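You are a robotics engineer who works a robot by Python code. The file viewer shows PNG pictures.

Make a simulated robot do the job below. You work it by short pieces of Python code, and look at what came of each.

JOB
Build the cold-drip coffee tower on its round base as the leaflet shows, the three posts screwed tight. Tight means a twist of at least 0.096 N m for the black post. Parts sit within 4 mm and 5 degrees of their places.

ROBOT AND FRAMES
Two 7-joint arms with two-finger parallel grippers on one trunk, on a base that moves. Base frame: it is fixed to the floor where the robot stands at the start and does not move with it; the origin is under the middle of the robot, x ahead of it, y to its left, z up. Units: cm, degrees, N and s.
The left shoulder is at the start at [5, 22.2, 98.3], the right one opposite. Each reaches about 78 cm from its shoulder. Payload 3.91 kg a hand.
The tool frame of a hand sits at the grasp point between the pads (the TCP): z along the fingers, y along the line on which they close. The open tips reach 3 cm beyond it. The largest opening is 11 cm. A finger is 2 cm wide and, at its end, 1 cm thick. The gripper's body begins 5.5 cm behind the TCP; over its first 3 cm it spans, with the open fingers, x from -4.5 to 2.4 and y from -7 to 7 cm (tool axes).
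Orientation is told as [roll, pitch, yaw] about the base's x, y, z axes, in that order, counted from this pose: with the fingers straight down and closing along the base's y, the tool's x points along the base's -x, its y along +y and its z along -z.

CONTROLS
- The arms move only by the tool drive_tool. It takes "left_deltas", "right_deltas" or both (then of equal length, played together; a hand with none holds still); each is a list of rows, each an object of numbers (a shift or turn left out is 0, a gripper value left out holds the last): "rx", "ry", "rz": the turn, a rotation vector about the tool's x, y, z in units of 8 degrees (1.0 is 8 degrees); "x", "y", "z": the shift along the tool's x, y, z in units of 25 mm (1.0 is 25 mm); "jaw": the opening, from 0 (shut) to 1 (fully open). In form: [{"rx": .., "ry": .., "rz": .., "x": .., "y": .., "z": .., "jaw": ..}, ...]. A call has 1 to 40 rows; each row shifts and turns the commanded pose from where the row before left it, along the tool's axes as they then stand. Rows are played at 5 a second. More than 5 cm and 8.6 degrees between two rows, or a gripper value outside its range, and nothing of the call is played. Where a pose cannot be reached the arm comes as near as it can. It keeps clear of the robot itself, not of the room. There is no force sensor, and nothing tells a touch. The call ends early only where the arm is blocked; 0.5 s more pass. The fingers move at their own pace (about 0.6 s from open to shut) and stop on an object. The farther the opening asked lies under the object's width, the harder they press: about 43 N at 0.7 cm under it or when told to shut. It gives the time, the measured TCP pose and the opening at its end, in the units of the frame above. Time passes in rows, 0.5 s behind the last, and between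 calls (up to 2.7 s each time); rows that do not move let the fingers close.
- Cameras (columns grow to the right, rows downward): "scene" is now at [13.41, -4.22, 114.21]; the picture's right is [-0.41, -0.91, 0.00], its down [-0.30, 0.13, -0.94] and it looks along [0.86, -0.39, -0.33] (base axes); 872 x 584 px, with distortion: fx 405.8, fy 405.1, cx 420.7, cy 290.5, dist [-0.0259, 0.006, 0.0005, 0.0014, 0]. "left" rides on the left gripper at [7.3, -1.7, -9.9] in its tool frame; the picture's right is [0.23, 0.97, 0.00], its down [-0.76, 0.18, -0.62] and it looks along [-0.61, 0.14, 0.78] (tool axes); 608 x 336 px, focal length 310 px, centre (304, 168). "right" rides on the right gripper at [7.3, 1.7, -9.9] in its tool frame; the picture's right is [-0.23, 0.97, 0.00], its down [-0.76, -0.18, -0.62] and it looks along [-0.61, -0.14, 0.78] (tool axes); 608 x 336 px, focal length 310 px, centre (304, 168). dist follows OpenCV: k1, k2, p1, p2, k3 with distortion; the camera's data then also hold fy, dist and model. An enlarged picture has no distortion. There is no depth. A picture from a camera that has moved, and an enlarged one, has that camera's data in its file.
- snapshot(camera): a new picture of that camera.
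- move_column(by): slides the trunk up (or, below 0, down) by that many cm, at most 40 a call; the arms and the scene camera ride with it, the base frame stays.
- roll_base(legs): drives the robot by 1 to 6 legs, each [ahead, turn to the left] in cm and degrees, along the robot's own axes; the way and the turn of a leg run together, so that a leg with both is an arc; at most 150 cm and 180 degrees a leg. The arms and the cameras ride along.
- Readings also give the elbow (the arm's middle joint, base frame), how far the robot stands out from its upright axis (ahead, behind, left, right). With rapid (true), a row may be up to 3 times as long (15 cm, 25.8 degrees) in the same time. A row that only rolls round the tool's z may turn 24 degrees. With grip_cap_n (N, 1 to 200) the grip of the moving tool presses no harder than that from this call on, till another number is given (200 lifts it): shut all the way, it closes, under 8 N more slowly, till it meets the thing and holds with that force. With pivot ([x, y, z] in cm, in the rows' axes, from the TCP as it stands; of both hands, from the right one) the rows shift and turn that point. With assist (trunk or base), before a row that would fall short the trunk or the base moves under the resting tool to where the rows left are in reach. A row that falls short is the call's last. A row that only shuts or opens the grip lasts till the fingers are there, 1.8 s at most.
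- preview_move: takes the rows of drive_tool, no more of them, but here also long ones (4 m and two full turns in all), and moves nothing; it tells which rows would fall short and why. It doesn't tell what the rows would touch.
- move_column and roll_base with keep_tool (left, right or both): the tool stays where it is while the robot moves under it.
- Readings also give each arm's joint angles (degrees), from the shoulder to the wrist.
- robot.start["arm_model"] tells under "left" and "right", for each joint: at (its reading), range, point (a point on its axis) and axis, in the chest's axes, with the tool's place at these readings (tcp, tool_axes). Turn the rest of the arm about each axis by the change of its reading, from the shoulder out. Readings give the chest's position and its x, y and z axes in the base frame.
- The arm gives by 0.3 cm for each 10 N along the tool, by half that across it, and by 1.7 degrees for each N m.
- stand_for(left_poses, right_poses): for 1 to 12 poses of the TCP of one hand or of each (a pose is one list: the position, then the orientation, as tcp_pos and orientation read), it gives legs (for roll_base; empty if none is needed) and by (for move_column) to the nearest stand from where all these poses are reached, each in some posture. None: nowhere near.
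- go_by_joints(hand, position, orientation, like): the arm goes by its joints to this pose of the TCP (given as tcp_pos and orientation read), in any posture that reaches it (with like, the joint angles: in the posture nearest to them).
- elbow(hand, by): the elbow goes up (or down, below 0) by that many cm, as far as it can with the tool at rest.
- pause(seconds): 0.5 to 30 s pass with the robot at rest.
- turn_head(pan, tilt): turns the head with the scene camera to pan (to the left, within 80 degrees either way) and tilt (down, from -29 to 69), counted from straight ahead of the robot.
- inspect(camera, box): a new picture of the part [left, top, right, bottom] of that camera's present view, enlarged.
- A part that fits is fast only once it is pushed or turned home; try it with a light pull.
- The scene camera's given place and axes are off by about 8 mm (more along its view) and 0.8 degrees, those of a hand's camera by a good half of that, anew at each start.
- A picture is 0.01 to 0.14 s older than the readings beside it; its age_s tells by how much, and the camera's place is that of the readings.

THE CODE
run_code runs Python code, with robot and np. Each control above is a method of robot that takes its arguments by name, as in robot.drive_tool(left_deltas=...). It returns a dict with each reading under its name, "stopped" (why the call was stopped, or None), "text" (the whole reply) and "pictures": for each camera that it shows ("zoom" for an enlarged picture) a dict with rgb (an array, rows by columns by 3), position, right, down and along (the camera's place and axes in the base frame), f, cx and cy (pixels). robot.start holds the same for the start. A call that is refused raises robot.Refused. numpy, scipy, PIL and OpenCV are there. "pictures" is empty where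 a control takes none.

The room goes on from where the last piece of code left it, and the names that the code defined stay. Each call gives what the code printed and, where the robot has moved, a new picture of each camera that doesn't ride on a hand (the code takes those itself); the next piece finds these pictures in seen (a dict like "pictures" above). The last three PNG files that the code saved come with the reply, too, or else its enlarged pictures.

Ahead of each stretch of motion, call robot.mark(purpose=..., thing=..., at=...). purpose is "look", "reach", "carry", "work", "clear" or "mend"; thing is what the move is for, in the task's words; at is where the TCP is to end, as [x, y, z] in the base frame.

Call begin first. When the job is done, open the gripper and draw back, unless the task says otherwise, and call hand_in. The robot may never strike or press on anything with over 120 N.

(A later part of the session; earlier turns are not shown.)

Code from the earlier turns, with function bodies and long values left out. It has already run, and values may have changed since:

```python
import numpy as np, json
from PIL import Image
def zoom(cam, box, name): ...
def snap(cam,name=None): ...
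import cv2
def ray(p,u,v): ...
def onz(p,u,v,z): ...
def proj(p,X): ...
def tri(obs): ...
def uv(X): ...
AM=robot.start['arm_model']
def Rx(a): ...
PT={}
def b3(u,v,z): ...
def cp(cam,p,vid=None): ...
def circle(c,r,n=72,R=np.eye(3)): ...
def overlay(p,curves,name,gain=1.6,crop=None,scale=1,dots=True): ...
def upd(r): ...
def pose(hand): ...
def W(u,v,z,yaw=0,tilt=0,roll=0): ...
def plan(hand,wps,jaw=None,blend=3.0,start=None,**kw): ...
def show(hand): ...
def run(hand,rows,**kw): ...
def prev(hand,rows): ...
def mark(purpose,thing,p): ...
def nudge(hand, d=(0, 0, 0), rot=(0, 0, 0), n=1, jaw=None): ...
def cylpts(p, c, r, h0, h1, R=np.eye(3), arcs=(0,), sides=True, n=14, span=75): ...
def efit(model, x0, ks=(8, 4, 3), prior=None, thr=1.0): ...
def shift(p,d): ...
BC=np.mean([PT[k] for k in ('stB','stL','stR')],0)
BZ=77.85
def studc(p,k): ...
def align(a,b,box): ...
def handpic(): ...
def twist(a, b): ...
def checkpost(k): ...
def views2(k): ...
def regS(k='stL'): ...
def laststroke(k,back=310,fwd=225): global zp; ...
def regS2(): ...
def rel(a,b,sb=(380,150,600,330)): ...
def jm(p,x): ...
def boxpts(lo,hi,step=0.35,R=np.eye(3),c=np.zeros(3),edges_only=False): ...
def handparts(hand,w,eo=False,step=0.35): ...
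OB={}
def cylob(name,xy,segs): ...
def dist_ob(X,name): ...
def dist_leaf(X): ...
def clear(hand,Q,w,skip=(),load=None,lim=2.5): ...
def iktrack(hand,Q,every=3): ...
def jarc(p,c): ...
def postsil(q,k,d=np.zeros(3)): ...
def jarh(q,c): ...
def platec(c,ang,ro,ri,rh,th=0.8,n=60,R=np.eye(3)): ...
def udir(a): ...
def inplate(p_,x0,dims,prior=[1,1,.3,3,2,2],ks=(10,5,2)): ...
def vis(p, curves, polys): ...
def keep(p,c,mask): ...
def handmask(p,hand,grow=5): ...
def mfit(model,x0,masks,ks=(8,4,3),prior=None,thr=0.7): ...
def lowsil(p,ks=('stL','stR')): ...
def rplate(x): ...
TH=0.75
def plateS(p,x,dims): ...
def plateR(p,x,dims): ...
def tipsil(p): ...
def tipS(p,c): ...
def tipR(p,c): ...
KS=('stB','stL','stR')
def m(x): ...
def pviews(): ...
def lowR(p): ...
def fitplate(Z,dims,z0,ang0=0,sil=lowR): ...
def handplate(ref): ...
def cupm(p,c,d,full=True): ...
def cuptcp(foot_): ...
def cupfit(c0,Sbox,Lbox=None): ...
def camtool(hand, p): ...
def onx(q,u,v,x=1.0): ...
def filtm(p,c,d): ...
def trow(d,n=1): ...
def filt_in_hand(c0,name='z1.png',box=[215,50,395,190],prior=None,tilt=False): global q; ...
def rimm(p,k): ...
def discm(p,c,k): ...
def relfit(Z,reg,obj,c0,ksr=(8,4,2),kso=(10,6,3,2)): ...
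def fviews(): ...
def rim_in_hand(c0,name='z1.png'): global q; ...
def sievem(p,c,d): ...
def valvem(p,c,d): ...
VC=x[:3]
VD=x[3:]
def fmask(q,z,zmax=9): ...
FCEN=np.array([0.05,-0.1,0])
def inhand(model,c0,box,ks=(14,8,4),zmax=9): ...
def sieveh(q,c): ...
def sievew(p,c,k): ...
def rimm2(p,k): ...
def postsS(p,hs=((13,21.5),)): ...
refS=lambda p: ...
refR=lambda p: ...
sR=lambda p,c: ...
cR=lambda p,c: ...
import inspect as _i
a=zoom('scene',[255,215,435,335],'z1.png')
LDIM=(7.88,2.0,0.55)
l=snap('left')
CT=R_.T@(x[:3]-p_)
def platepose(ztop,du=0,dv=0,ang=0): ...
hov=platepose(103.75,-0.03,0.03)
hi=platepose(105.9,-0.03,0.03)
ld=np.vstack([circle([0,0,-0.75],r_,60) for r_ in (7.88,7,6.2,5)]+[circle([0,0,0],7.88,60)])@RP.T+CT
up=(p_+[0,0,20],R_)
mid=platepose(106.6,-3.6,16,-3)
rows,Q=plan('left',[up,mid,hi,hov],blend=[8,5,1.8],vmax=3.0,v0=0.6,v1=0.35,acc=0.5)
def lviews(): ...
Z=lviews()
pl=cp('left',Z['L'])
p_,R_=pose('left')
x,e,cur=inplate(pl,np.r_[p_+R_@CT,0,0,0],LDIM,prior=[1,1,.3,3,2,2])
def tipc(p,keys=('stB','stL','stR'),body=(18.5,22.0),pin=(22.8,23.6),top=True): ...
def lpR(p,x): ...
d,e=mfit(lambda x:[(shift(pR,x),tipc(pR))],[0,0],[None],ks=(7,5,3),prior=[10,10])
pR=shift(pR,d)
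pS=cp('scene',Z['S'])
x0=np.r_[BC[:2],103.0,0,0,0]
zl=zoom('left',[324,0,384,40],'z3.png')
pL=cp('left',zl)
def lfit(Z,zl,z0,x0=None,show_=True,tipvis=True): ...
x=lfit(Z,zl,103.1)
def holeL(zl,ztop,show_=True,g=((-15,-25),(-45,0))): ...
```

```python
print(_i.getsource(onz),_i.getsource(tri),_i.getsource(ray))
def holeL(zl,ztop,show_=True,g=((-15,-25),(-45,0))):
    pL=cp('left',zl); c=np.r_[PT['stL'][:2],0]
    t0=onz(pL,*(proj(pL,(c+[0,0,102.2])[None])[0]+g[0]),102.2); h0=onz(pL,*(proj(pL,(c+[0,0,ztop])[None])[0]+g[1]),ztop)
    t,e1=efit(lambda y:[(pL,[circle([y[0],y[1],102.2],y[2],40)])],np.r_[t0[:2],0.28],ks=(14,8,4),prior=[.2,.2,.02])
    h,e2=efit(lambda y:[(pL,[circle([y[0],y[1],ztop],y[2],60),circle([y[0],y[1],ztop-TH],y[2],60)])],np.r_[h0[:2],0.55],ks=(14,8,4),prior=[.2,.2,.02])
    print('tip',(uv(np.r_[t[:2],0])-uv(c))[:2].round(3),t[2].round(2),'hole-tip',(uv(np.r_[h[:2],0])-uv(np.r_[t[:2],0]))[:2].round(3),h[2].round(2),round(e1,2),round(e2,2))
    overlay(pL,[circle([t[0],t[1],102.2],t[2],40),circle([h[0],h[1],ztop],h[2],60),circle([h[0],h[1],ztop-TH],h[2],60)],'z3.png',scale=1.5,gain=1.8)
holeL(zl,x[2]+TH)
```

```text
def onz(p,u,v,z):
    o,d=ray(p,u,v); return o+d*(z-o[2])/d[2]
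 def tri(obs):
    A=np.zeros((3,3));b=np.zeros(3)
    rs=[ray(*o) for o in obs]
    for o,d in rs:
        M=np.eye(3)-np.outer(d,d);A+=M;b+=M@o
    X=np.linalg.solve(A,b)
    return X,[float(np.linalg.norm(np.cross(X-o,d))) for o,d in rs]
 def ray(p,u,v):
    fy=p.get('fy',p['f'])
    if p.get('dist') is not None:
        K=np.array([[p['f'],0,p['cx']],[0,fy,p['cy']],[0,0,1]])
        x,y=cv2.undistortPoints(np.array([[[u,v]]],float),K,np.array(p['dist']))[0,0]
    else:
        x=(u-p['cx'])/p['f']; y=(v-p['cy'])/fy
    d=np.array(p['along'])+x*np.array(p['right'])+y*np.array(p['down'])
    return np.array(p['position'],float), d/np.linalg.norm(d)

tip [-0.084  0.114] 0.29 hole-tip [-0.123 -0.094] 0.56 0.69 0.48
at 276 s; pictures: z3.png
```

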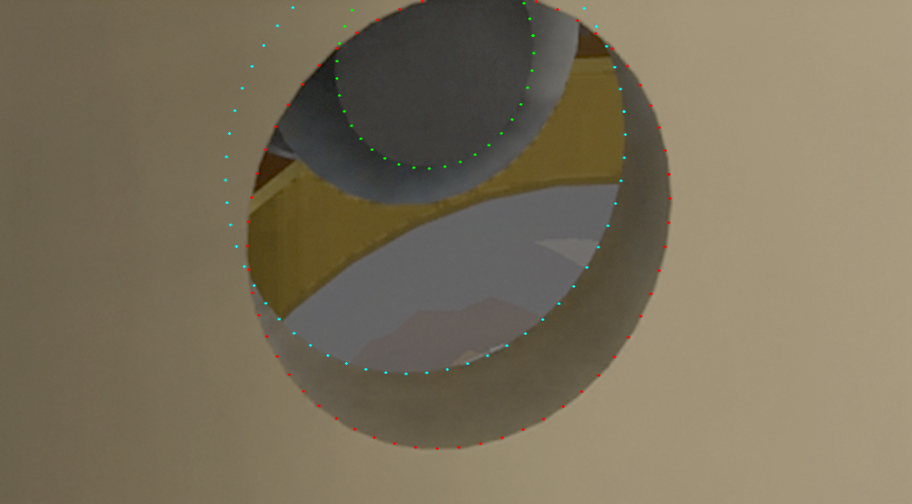

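```python
run('left',nudge('left',(0.09,0.07,-0.65),n=2))
Z=lviews(); zl=zoom('left',[324,0,384,40],'z3.png')
def lfit(Z,z0,x0=None,tipvis=True,dR=(-7,-1.5)):
    pR=cp('right',Z['R']); mR=handmask(pR,'right',25)
    d,e=mfit(lambda x:[(shift(pR,x),tipc(pR,top=tipvis,pin=(22.8,23.6) if tipvis else None))],dR,[None],ks=(4,3,2),prior=[10,10 if tipvis else .1],thr=1.5); pR=shift(pR,d); print('R',d.round(1),round(e,2))
    pS=cp('scene',Z['S']); mS=handmask(pS,'left',15)
    reg=lambda p:tipc(p,('stR',),(14,19),None,False)
    d,e=mfit(lambda x:[(shift(pS,x),reg(pS))],[0,0],[mS],ks=(5,3),prior=[3,1]); pS=shift(pS,d); print('S',d.round(1),round(e,2))
    x0=np.r_[BC[:2],z0,0,0,0] if x0 is None else x0
    x,e=mfit(lambda x:[(pS,plateS(pS,x,LDIM)),(pR,lpR(pR,x))],x0,[mS,mR],ks=(6,4,2),prior=[1,1,.5,3,2,2])
    print('plate minus centre',(uv(x[:3])-uv(BC))[:2].round(2),'underside z',x[2].round(2),'yaw,roll,pitch',x[3:].round(2),round(e,2))
    for k,kk in enumerate(KS):
        a=x[3]+120*k; h=x[:3]+6.2*udir(a); print(kk,(uv(h)-uv(PT[kk]))[:2].round(2),end=' ')
    print()
    overlay(pR,lpR(pR,x)+tipc(pR),'z2.png',scale=2,gain=2); overlay(pS,plateS(pS,x,LDIM)+reg(pS),'z1.png',scale=1.3,gain=2)
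    return x
x=lfit(Z,102.46)
holeL(zl,x[2]+TH)
```

```text
left [ 78.91  -4.47 104.87] [  0.2  -0.3 -98.7] w 5.95 q [115.9, 1.8, -98.7, 98.5, -65.0, 79.1, 144.4] elb [ 65.  20. 128.] t 277.1 None
R [-8.8 -2. ] 0.69
S [0.4 0.1] 0.37
plate minus centre [-0.07  0.03] underside z 102.52 yaw,roll,pitch [ 0.16  0.   -0.18] 0.35
stB [-0.06  0.08] stL [-0.08  0.02] stR [-0.06  0.  ] 
tip [-0.072  0.08 ] 0.29 hole-tip [-0.048 -0.05 ] 0.54 0.24 1.0
at 277 s; pictures: scene, z2.png, z1.png, z3.png
```

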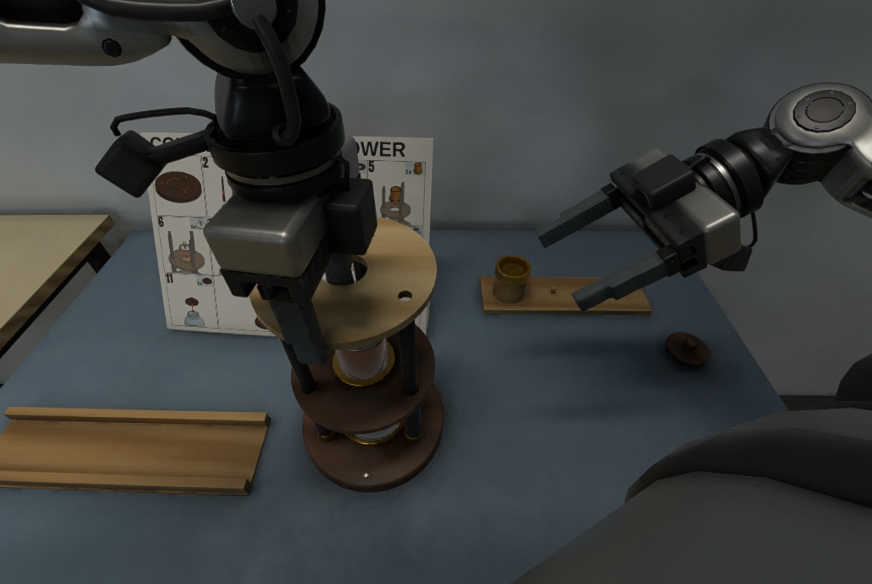

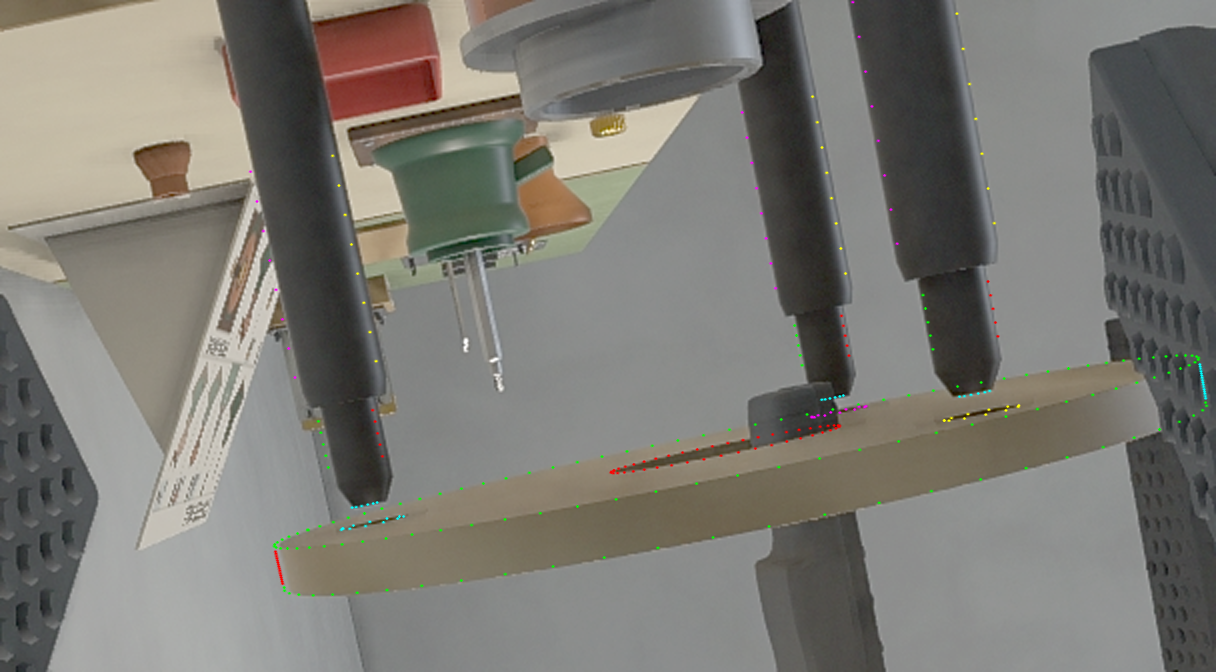

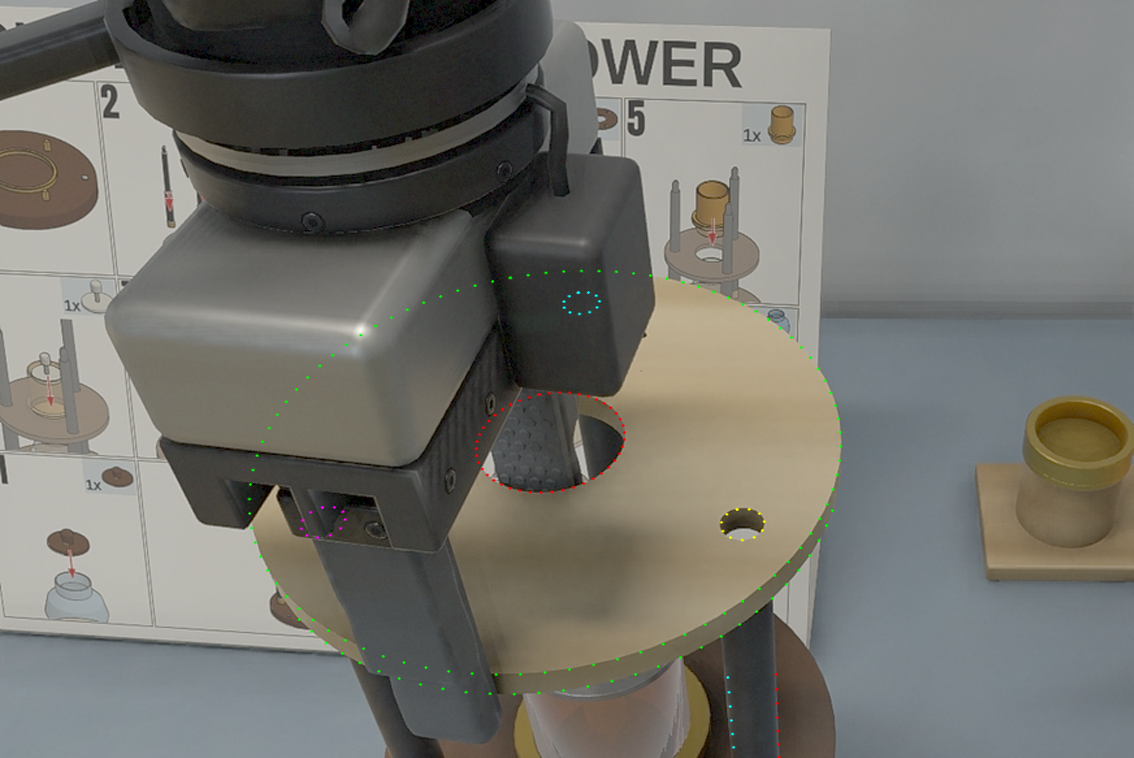

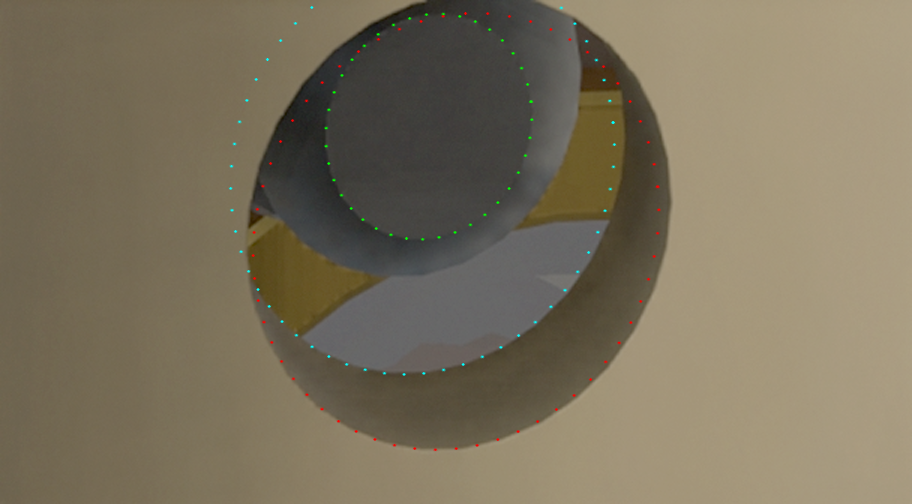

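```python
run('left',nudge('left',(0.03,0,-1.3),n=4))
Z=lviews(); x=lfit(Z,101.25,tipvis=False,dR=(-8,-1.8))
```

```text
left [ 79.08  -4.52 103.32] [  0.1  -0.2 -98.7] w 5.95 q [114.6, 1.4, -100.1, 98.9, -66.5, 77.6, 144.8] elb [ 65.  20. 128.] t 278.1 None
R [-8.8 -1.8] 0.72
S [-2.4  0.1] 0.19
plate minus centre [ 0.02 -0.06] underside z 101.04 yaw,roll,pitch [ 0.13  0.14 -0.1 ] 0.4
stB [ 0.02 -0.02] stL [ 0.   -0.07] stR [ 0.02 -0.09]
at 278 s; pictures: scene, z3.png, z2.png, z1.png
```

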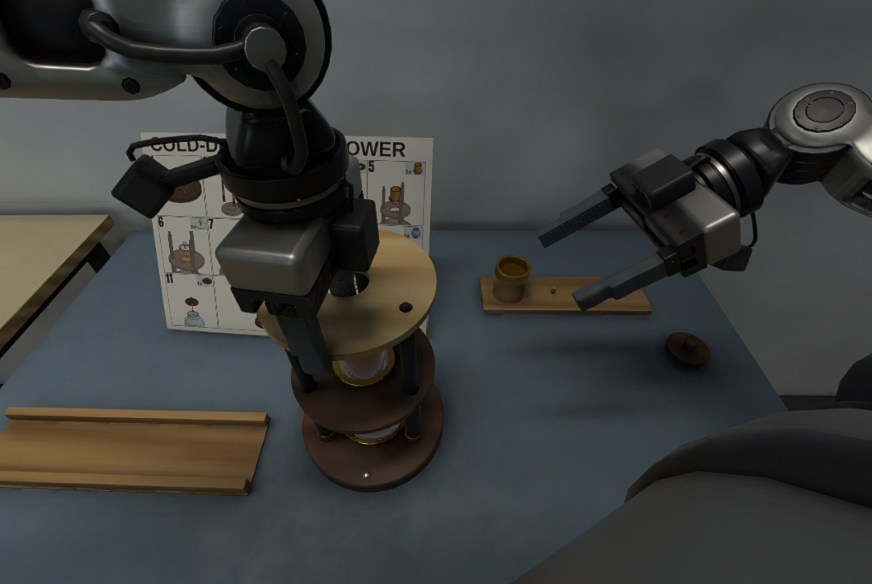

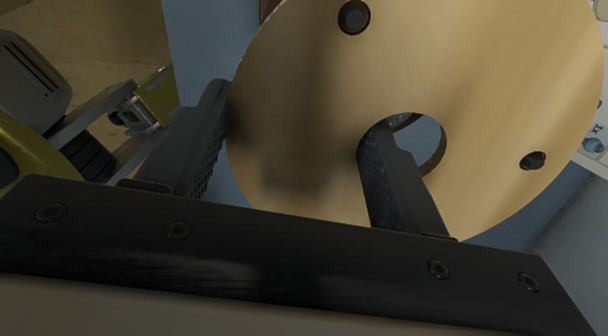

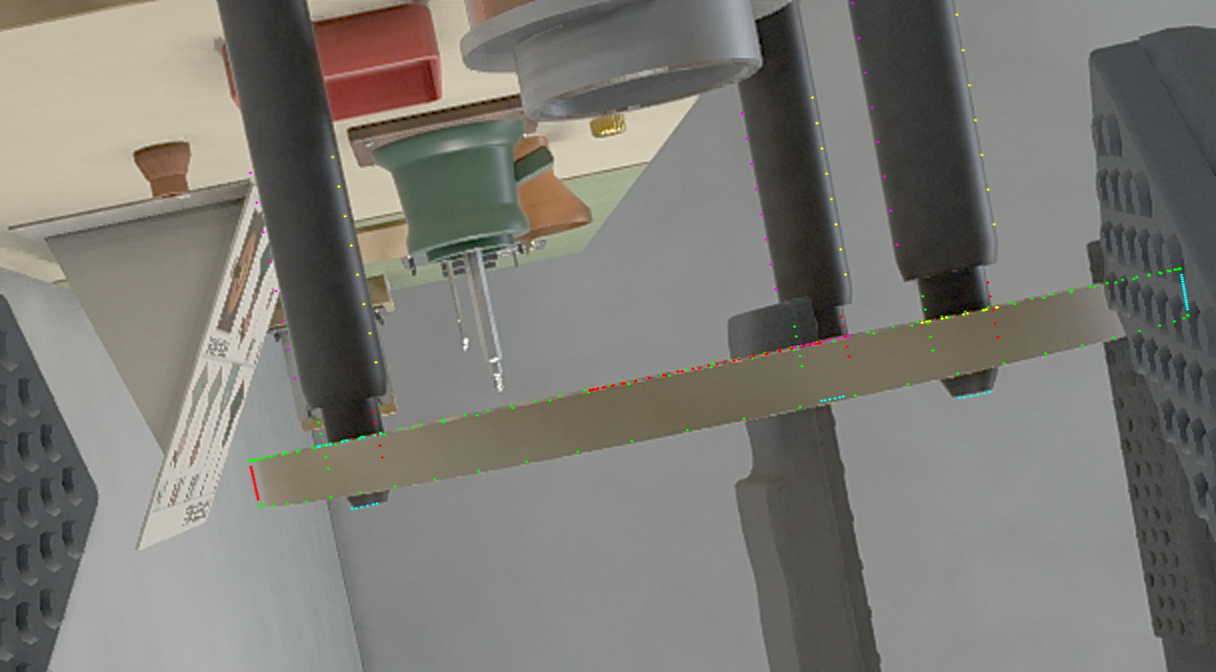

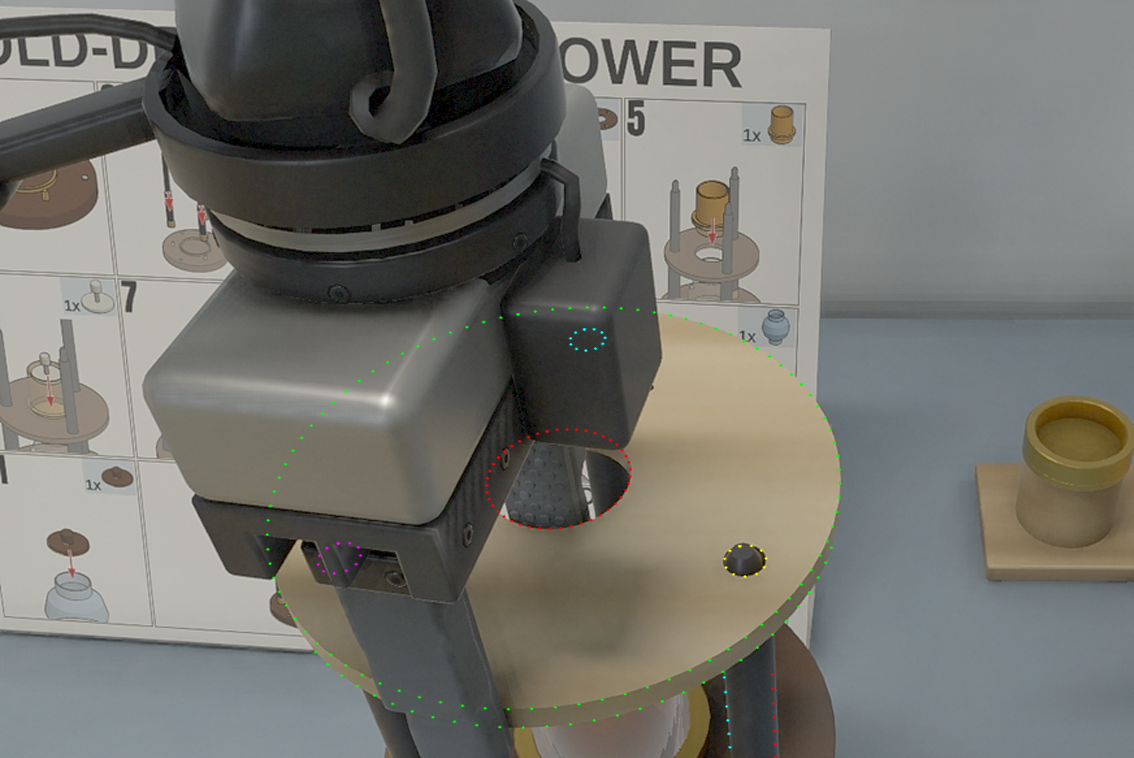

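```python
run('left',nudge('left',(0,0,-0.68),n=3))
Z=lviews(); x=lfit(Z,100.38,tipvis=False,dR=(-8.8,-1.8))
p_,R_=pose('left')
vw=W(80.0,19.5,110.5,277,58)
rows,Q=plan('left',[(p_+[0,0,6.5],R_),vw],blend=4)
rows=[{'jaw':0.69},{}]+rows
prev('left',rows); iktrack('left',Q)
```

```text
left [ 79.07  -4.52 102.67] [  0.2  -0.2 -98.7] w 5.95 q [114.1, 1.4, -100.7, 99.2, -67.1, 76.9, 145.0] elb [ 65.  20. 127.] t 279.0 None
R [-10.9  -1.8] 0.29
S [0.8 0. ] 0.18
plate minus centre [0.12 0.1 ] underside z 100.35 yaw,roll,pitch [-0.26 -0.88 -0.46] 0.29
stB [0.13 0.1 ] stL [0.15 0.11] stR [0.09 0.1 ] 
14 rows: every row is in reach
0 [ 114.    1. -101.   99.  -67.   77.  145.] 0.0 [ 65.  20. 127.]
3 [118.   4. -95.  97. -62.  82. 142.] 0.0 [ 63.  21. 129.]
6 [108.  29. -91. 100. -55.  78. 129.] 0.0 [ 57.  31. 124.]
9 [ 97.  44. -85.  90. -42.  80. 111.] 0.0 [ 51.  36. 118.]
12 [ 91.  47. -82.  82. -34.  84. 104.] 0.0 [ 50.  36. 116.]
at 279 s; pictures: scene, z3.png, z2.png, z1.png
```

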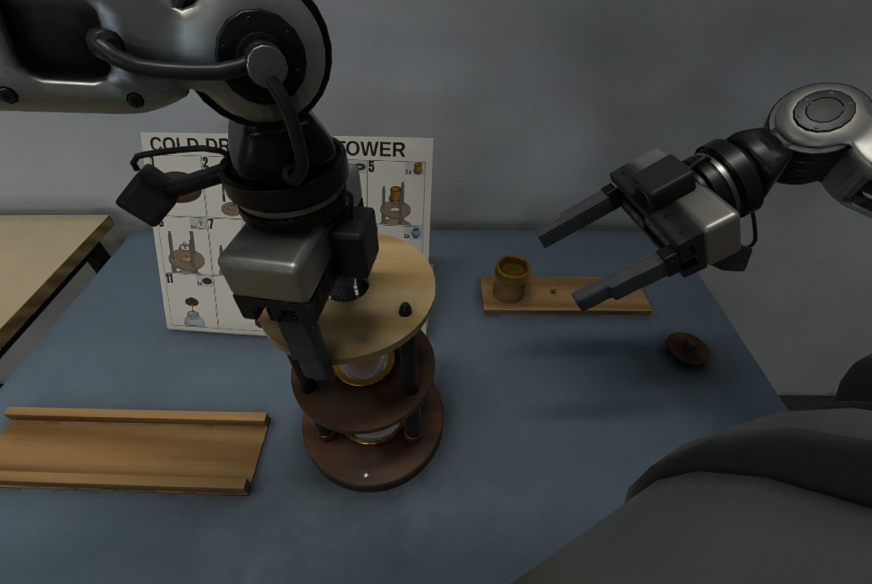

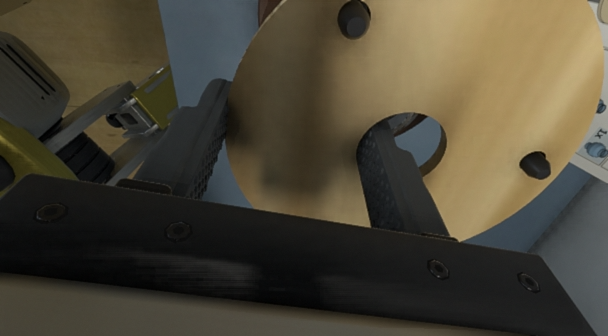

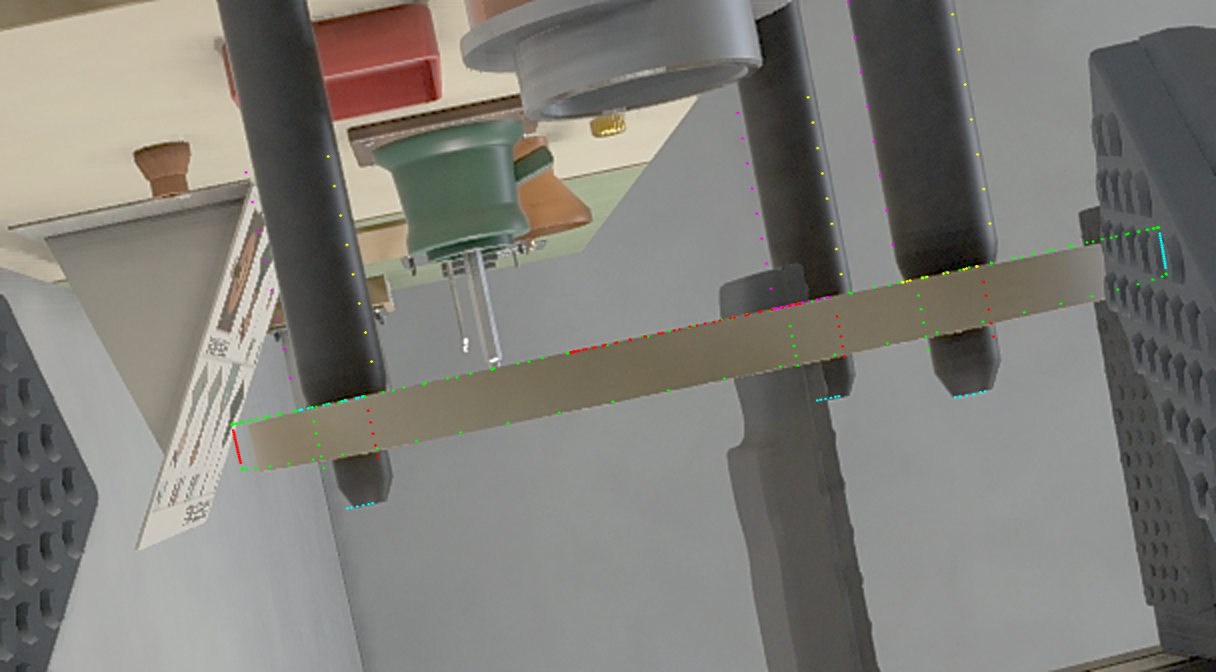

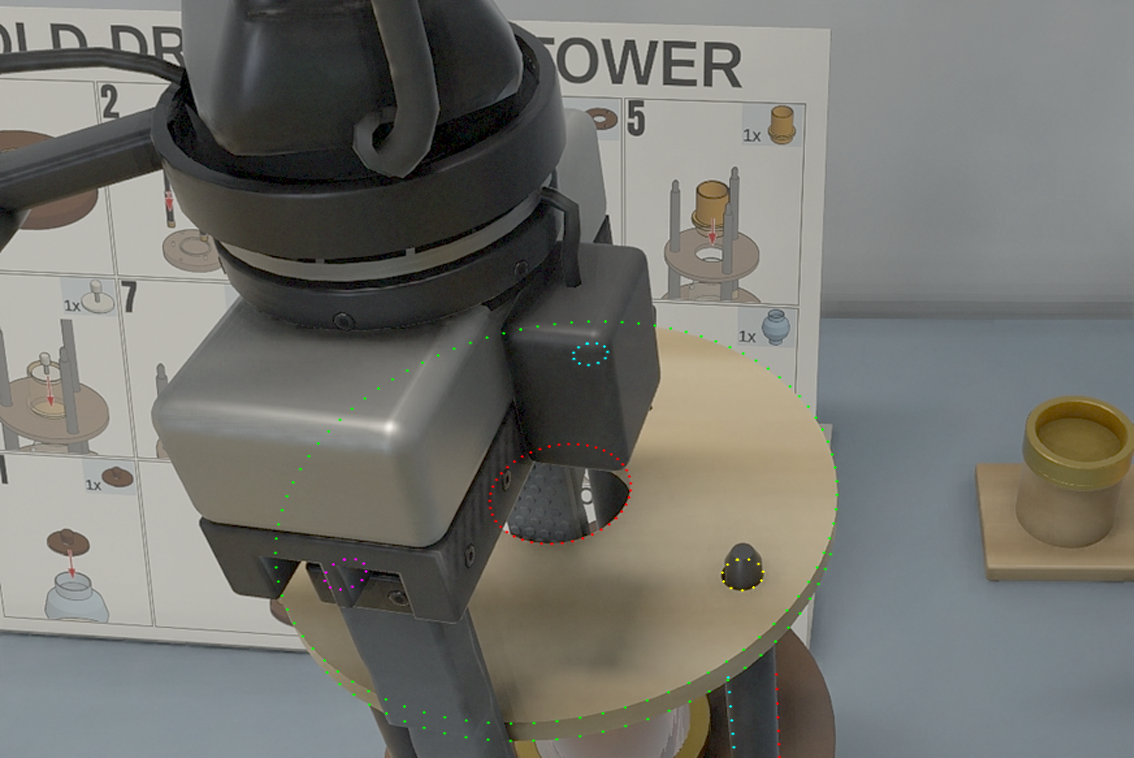

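```python
im=np.clip((a['rgb']/255.)**(1/1.8)*255,0,255).astype(np.uint8)
Image.fromarray(cv2.resize(im[40:330,320:560],None,fx=3.5,fy=3.5,interpolation=cv2.INTER_CUBIC)).save('z1.png')
print(OB['light'],OB['valve'],OB['darkp'],OB['globe'],OB['lid'],VC,VD)
print(AM['right']['range'])
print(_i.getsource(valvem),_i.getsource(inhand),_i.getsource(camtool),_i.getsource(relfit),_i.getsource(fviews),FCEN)
zoom('scene',[475,240,565,320],'z2.png');
```

```text
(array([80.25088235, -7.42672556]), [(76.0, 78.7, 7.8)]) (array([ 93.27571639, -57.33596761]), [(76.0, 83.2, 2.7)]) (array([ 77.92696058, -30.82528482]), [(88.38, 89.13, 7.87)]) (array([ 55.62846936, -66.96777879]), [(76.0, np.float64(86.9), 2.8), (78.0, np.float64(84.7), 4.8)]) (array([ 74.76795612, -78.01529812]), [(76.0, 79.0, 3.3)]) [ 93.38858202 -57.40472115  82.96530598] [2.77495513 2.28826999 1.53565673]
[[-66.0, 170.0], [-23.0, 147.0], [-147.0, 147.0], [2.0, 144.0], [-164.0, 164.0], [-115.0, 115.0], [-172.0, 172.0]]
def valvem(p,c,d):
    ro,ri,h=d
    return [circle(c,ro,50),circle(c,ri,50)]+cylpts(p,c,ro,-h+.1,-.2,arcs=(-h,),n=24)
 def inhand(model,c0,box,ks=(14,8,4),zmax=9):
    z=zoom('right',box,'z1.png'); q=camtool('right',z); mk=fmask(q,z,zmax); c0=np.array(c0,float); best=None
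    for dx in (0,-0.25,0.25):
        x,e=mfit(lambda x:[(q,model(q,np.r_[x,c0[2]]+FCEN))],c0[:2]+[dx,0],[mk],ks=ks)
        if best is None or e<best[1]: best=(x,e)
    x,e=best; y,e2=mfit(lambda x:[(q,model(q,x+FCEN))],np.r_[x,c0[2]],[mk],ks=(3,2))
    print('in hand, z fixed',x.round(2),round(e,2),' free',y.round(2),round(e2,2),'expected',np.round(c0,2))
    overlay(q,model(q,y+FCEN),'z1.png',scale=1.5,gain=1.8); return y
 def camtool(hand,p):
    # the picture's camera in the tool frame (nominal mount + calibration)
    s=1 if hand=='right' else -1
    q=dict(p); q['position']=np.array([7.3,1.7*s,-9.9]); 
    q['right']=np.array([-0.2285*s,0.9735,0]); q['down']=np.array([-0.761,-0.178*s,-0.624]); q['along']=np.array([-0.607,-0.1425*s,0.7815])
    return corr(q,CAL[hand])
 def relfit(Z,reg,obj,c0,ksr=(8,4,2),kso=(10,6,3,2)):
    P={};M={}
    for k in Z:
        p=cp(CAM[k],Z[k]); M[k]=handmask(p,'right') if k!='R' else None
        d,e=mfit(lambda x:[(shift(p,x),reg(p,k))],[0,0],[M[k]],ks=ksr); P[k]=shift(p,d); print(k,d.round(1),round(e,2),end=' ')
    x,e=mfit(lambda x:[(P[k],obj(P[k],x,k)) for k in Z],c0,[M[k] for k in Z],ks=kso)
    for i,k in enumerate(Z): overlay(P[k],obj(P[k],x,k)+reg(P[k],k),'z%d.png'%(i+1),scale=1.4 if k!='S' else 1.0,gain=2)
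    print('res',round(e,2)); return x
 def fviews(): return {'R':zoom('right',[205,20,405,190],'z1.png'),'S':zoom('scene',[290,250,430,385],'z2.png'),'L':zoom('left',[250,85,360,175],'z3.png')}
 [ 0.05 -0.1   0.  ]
at 279 s; pictures: z1.png, z2.png
```

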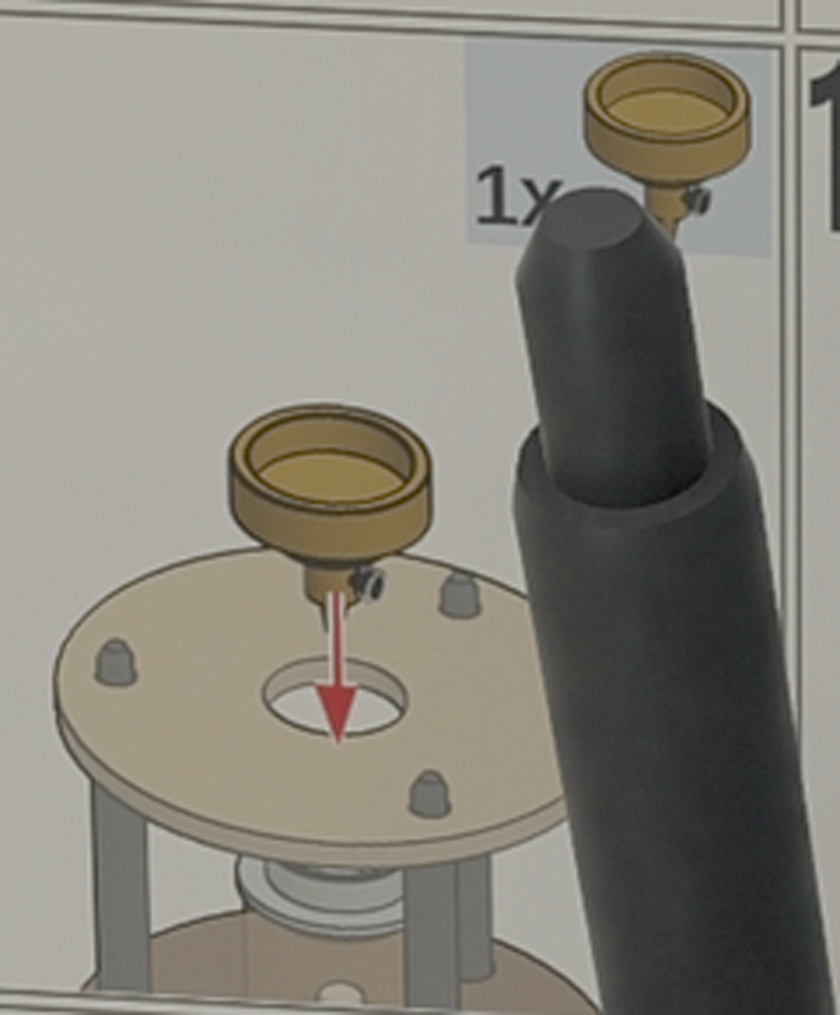

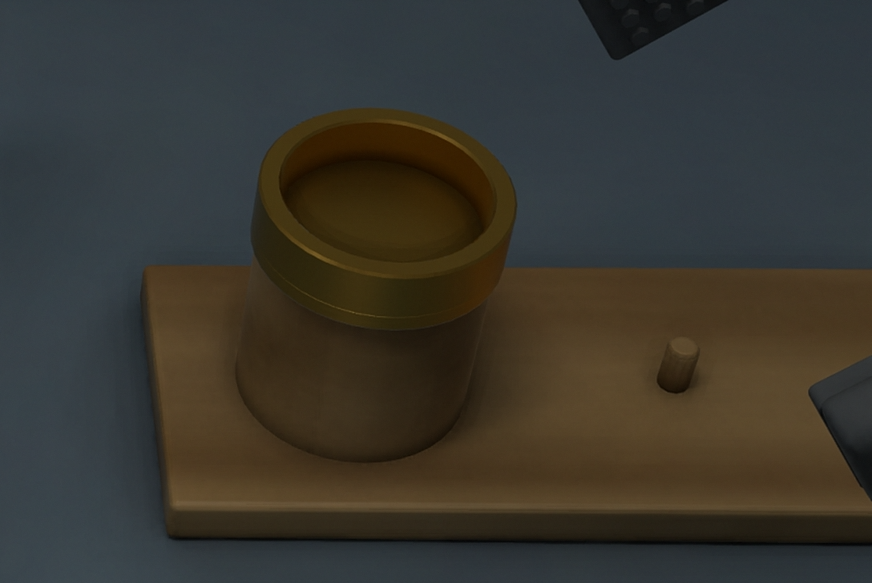

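```python
cylob('light',BC,[(100.35,101.1,7.88)])
vu=uv(VC); VY=60
rowsR,QR=plan('right',[W(vu[0]-2,vu[1]-0.3,93,VY+5,8),W(vu[0],vu[1],87.6,VY)],blend=4)
clear('right',QR,7.9); iktrack('right',QR)
p_,R_=pose('left')
rowsL,QL=plan('left',[(p_+[0,0,7],R_),vw],blend=3.5,v0=0.6)
clear('left',QL[3:],7.6)
print(np.array([uv(q[0]) for q in QL]).round(1)[:7])
rowsL[6]['jaw']=0.75
rowsL=[{'jaw':0.69},{},{}]+rowsL
print(len(rowsL),len(rowsR))
# what the left camera will see from there
pv,Rv=vw; q=camtool('left',l); cam=dict(q); cam['position']=pv+Rv@q['position']
for k in ('right','down','along'): cam[k]=Rv@q[k]
print(uv(cam['position']),proj(cam,np.array([np.r_[BC[:2],z] for z in (97,101.1,103,112,115,118)])).round(0))
```

```text
clear: [(1.8, 'finger', 'valve', 12)]
0 [ 115.  115. -115.  124.  133.  -68.  -69.] 0.0 [ 67. -60. 110.]
3 [ 112.  107. -113.  121.  123.  -64.  -56.] 0.0 [ 71. -59. 112.]
6 [ 109.   91. -113.  113.  105.  -64.  -30.] 0.01 [ 78. -56. 115.]
9 [ 105.   71. -118.   97.   96.  -69.  -12.] 0.0 [ 85. -50. 118.]
12 [  99.   61. -120.   85.   96.  -68.   -9.] 0.0 [ 88. -45. 117.]
clear: []
[[ 79.1  -4.5 102.7]
 [ 79.1  -4.5 103.6]
 [ 79.1  -4.5 105.2]
 [ 79.1  -4.4 107.5]
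 [ 79.1  -2.4 109.6]
 [ 79.3   0.6 109.8]
 [ 79.4   3.6 109.9]]
16 12
[ 77.15731173  31.21564969 109.79926413] [[304.  22.]
 [297.  58.]
 [294.  75.]
 [279. 151.]
 [275. 175.]
 [270. 199.]]
at 279 s; pictures: none, as the robot has not moved
```

```python
def both(L,R,**kw):
    n=max(len(L),len(R)); L=L+[{} for i in range(n-len(L))]; R=R+[{} for i in range(n-len(R))]
    r=upd(robot.drive_tool(left_deltas=L,right_deltas=R,**kw))
    if r['stopped']: print('STOPPED',r['text'])
    show('left'); show('right'); return r
mark('clear','light plate',p_+[0,0,7])
run('left',[{'jaw':0.69}])
mark('reach','brass valve',b3(vu[0],vu[1],84.6))
both([{}]+rowsL[3:],rowsR)
r=snap('right'); pr=cp('right',r)
x,e=efit(lambda x:[(pr,valvem(pr,x,VD))],VC,ks=(8,4,2)); print(uv(x),e)
overlay(pr,valvem(pr,x,VD),'z1.png',scale=2)
zl=zoom('left',[200,0,400,160],'z2.png'); zs=zoom('scene',[250,220,460,380],'z3.png')
```

```text
left [ 79.07  -4.52 102.67] [  0.1  -0.2 -98.7] w 7.55 q [114.1, 1.4, -100.7, 99.2, -67.1, 76.9, 145.0] elb [ 65.  20. 127.] t 279.6 None
left [ 79.98  19.42 110.41] [  0.  -57.9 -83. ] w 8.25 q [90.8, 46.9, -81.8, 81.9, -34.5, 84.0, 104.4] elb [ 49.  36. 117.] t 282.9 None
right [106.45 -25.43  87.39] [ 0.2  0.2 60. ] w 7.88 q [96.7, 61.7, -116.9, 85.7, 95.2, -69.5, -8.7] elb [ 88. -45. 117.] t 282.9 None
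[106.73517191 -25.78216087  82.99985031] 0.2551195428455765
at 283 s; pictures: scene, z1.png, z2.png, z3.png
```

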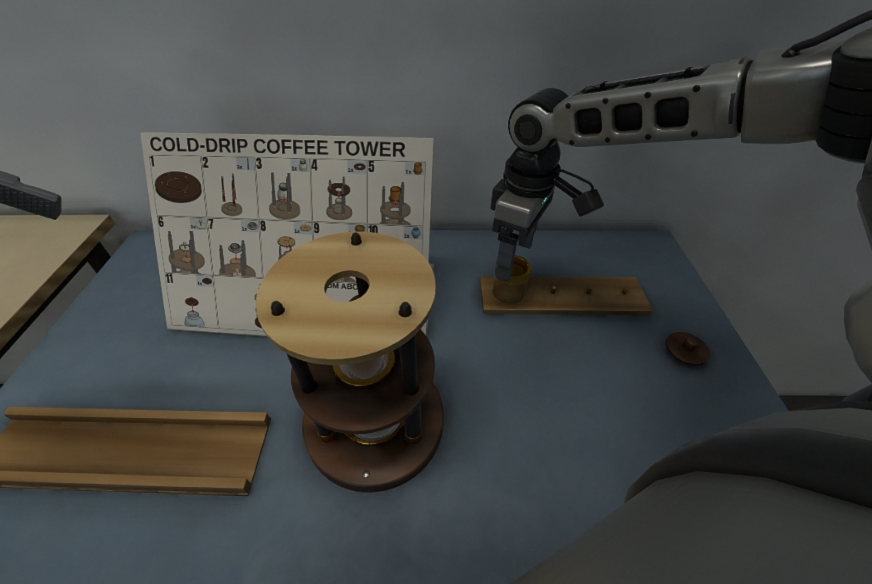

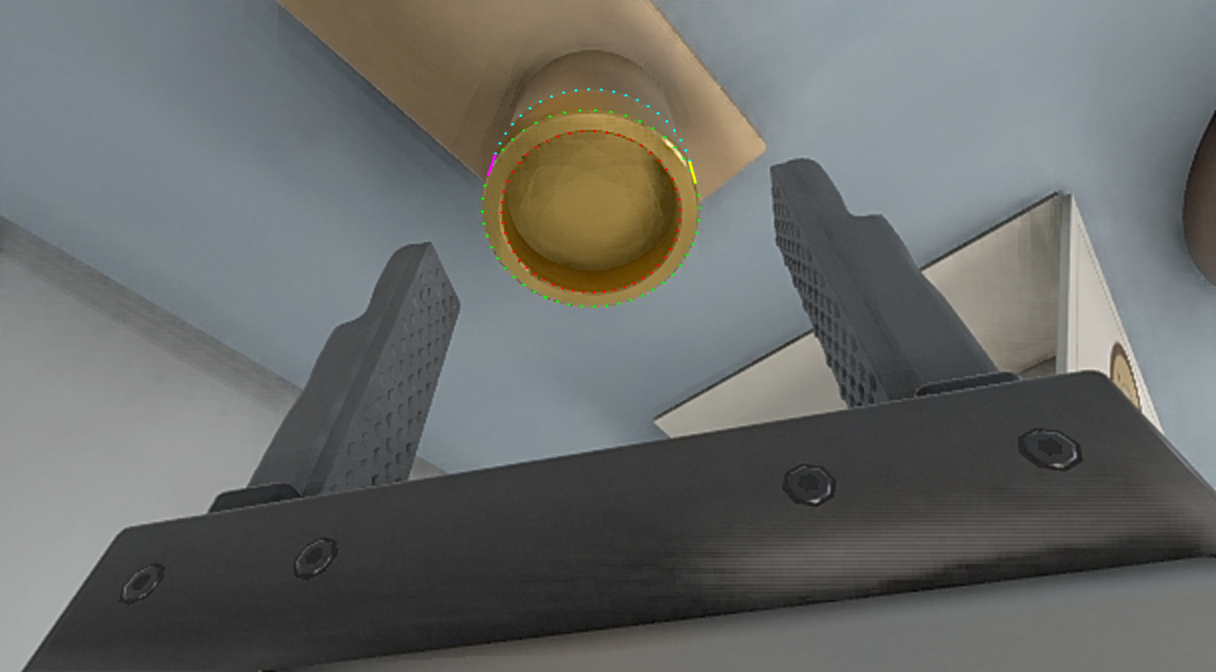

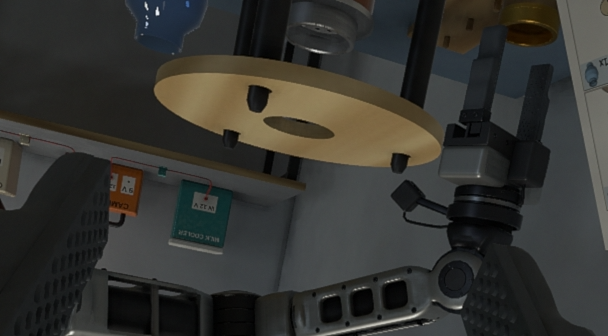

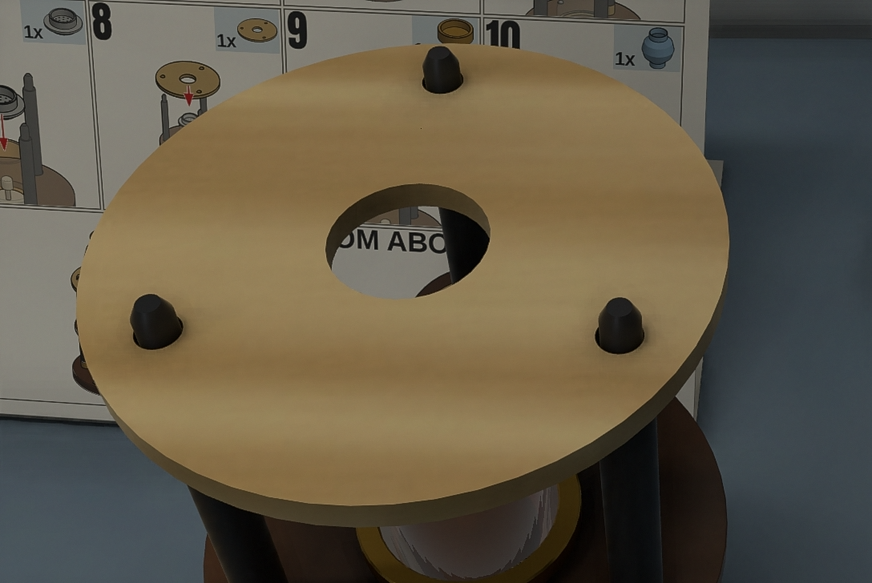

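```python
z=zoom('right',[215,10,385,170],'z1.png'); q=camtool('right',z)
def valveT(p,c,d=VD):
    Rf=Rx(180); ro,ri,h=d
    return [circle(c,ro,50),circle(c,ri,50)]+cylpts(p,c,ro,-h+.1,-.2,Rf,arcs=(),n=24)
p_,R_=pose('right'); c0=R_.T@(x-p_)
y,e=efit(lambda y:[(q,valveT(q,y))],c0,ks=(14,8,4,2)); print(c0,y,y-FCEN,e)
overlay(q,valveT(q,y)+[circle(y+[0,0,h],VD[0],50) for h in (1.54,1.9)]+[circle(y+[0,0,1.4],VD[1],50)],'z1.png',scale=2)
zs=zoom('scene',[475,230,565,310],'z2.png'); ps=cp('scene',zs)
overlay(ps,valvem(ps,VC,VD)+cylpts(ps,VC,VD[0],0,0,arcs=(-1.9,),sides=False),'z2.png',gain=2)
```

```text
[ 0.14598365 -0.43965189  4.38917808] [-0.10029065 -0.45945079  4.4583741 ] [-0.15029065 -0.35945079  4.4583741 ] 0.23767732183916018
at 283 s; pictures: z1.png, z2.png
```

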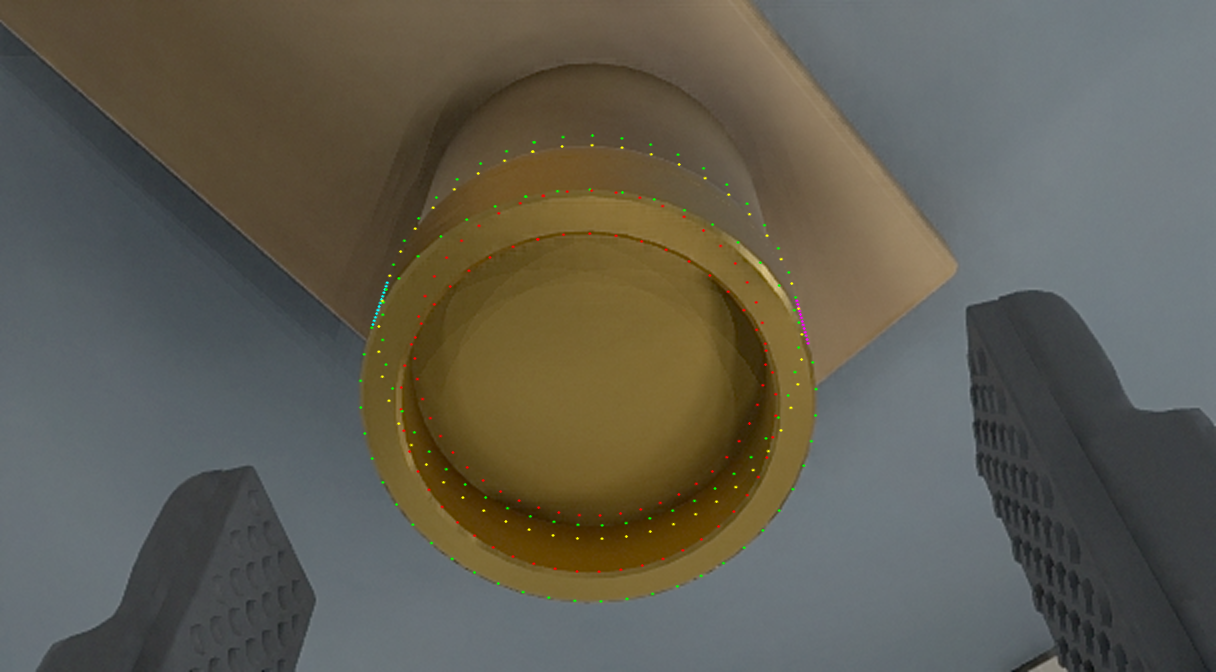

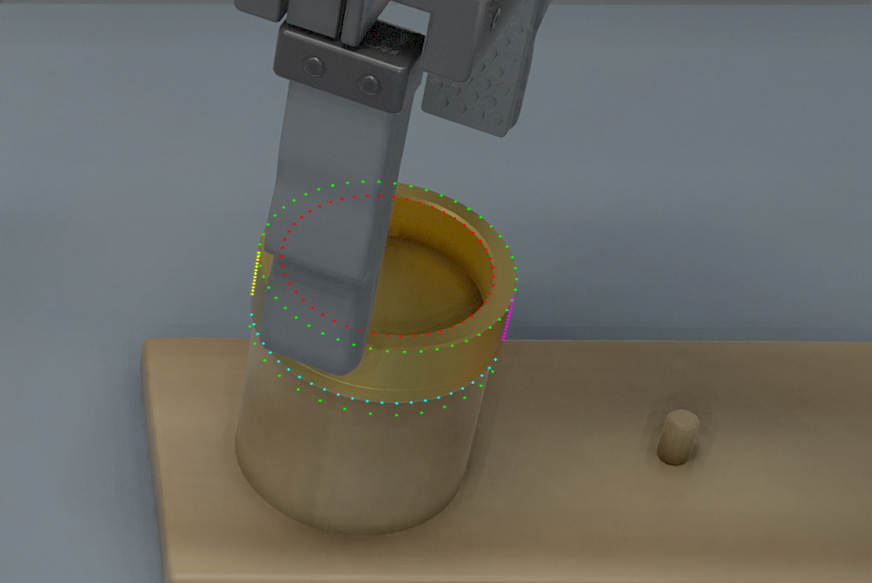

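```python
run('right',trow((-0.10,-0.28,2.6),4))
z=zoom('right',[195,30,405,200],'z1.png'); q=camtool('right',z)
y,e=efit(lambda y:[(q,valveT(q,y))],np.array([0.05,-0.1,1.85]),ks=(14,8,4,2)); print(y,y-FCEN,e)
overlay(q,valveT(q,y),'z1.png',scale=2)
```

```text
right [106.79 -25.55  84.84] [ 0.3  0.2 60. ] w 7.88 q [92.7, 60.1, -116.9, 82.8, 95.0, -66.1, -9.7] elb [ 88. -45. 115.] t 284.1 None
[ 0.02304007 -0.11062104  1.81120155] [-0.02695993 -0.01062104  1.81120155] 0.2826008290609028
at 284 s; pictures: scene, z1.png
```

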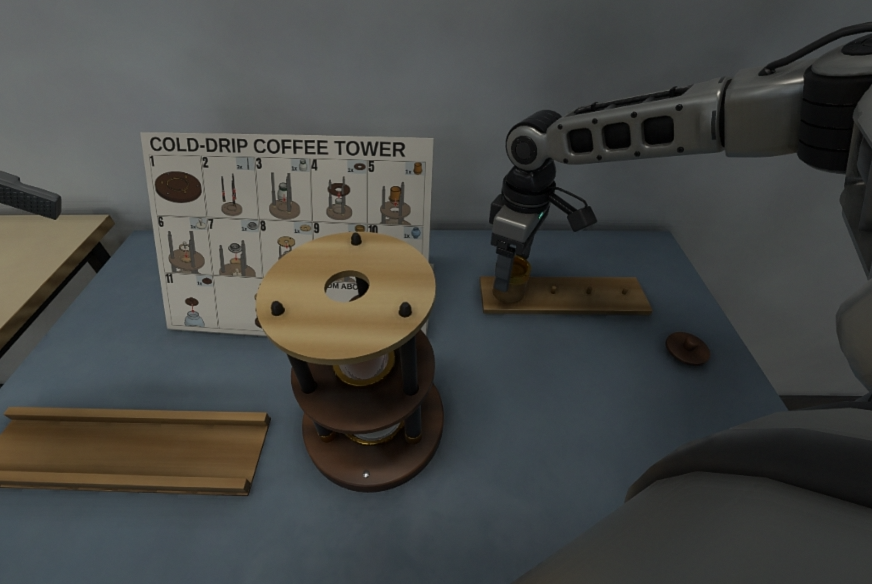

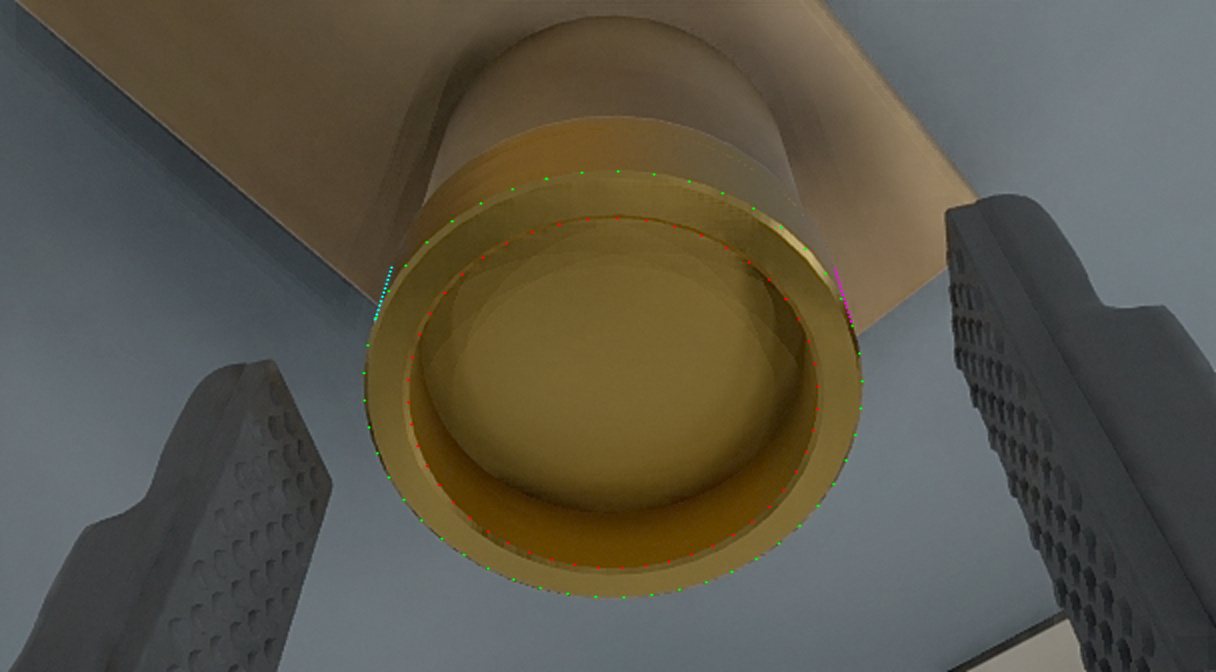

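```python
run('right',[{'jaw':0.0},{},{},{},{}],grip_cap_n=25)
mark('carry','brass valve',np.r_[BC[:2],104.45])
p_,R_=pose('right')
rows,Q=plan('right',[(p_+[0,0,8],R_)],v0=0.3,acc=0.35,v1=1.0)
run('right',rows)
zs=zoom('scene',[465,180,575,300],'z2.png')
z=zoom('right',[195,10,405,200],'z1.png'); q=camtool('right',z)
y,e=efit(lambda y:[(q,valveT(q,y))],y,ks=(8,4,2)); print(y,y-FCEN,e)
overlay(q,valveT(q,y),'z1.png',scale=2)
zl=zoom('left',[335,0,415,70],'z3.png')
```

```text
right [106.8  -25.55  84.84] [ 0.3  0.1 60. ] w 5.52 q [92.7, 60.1, -116.8, 82.7, 95.0, -66.1, -9.8] elb [ 88. -45. 115.] t 286.0 None
right [106.52 -25.56  92.93] [ 0.3  0.1 60. ] w 5.52 q [102.2, 63.6, -114.0, 87.4, 96.4, -77.4, -9.0] elb [ 87. -46. 118.] t 287.9 None
[ 0.02113357 -0.10985567  1.83691189] [-0.02886643 -0.00985567  1.83691189] 0.23746655363375396
at 288 s; pictures: scene, z2.png, z1.png, z3.png
```

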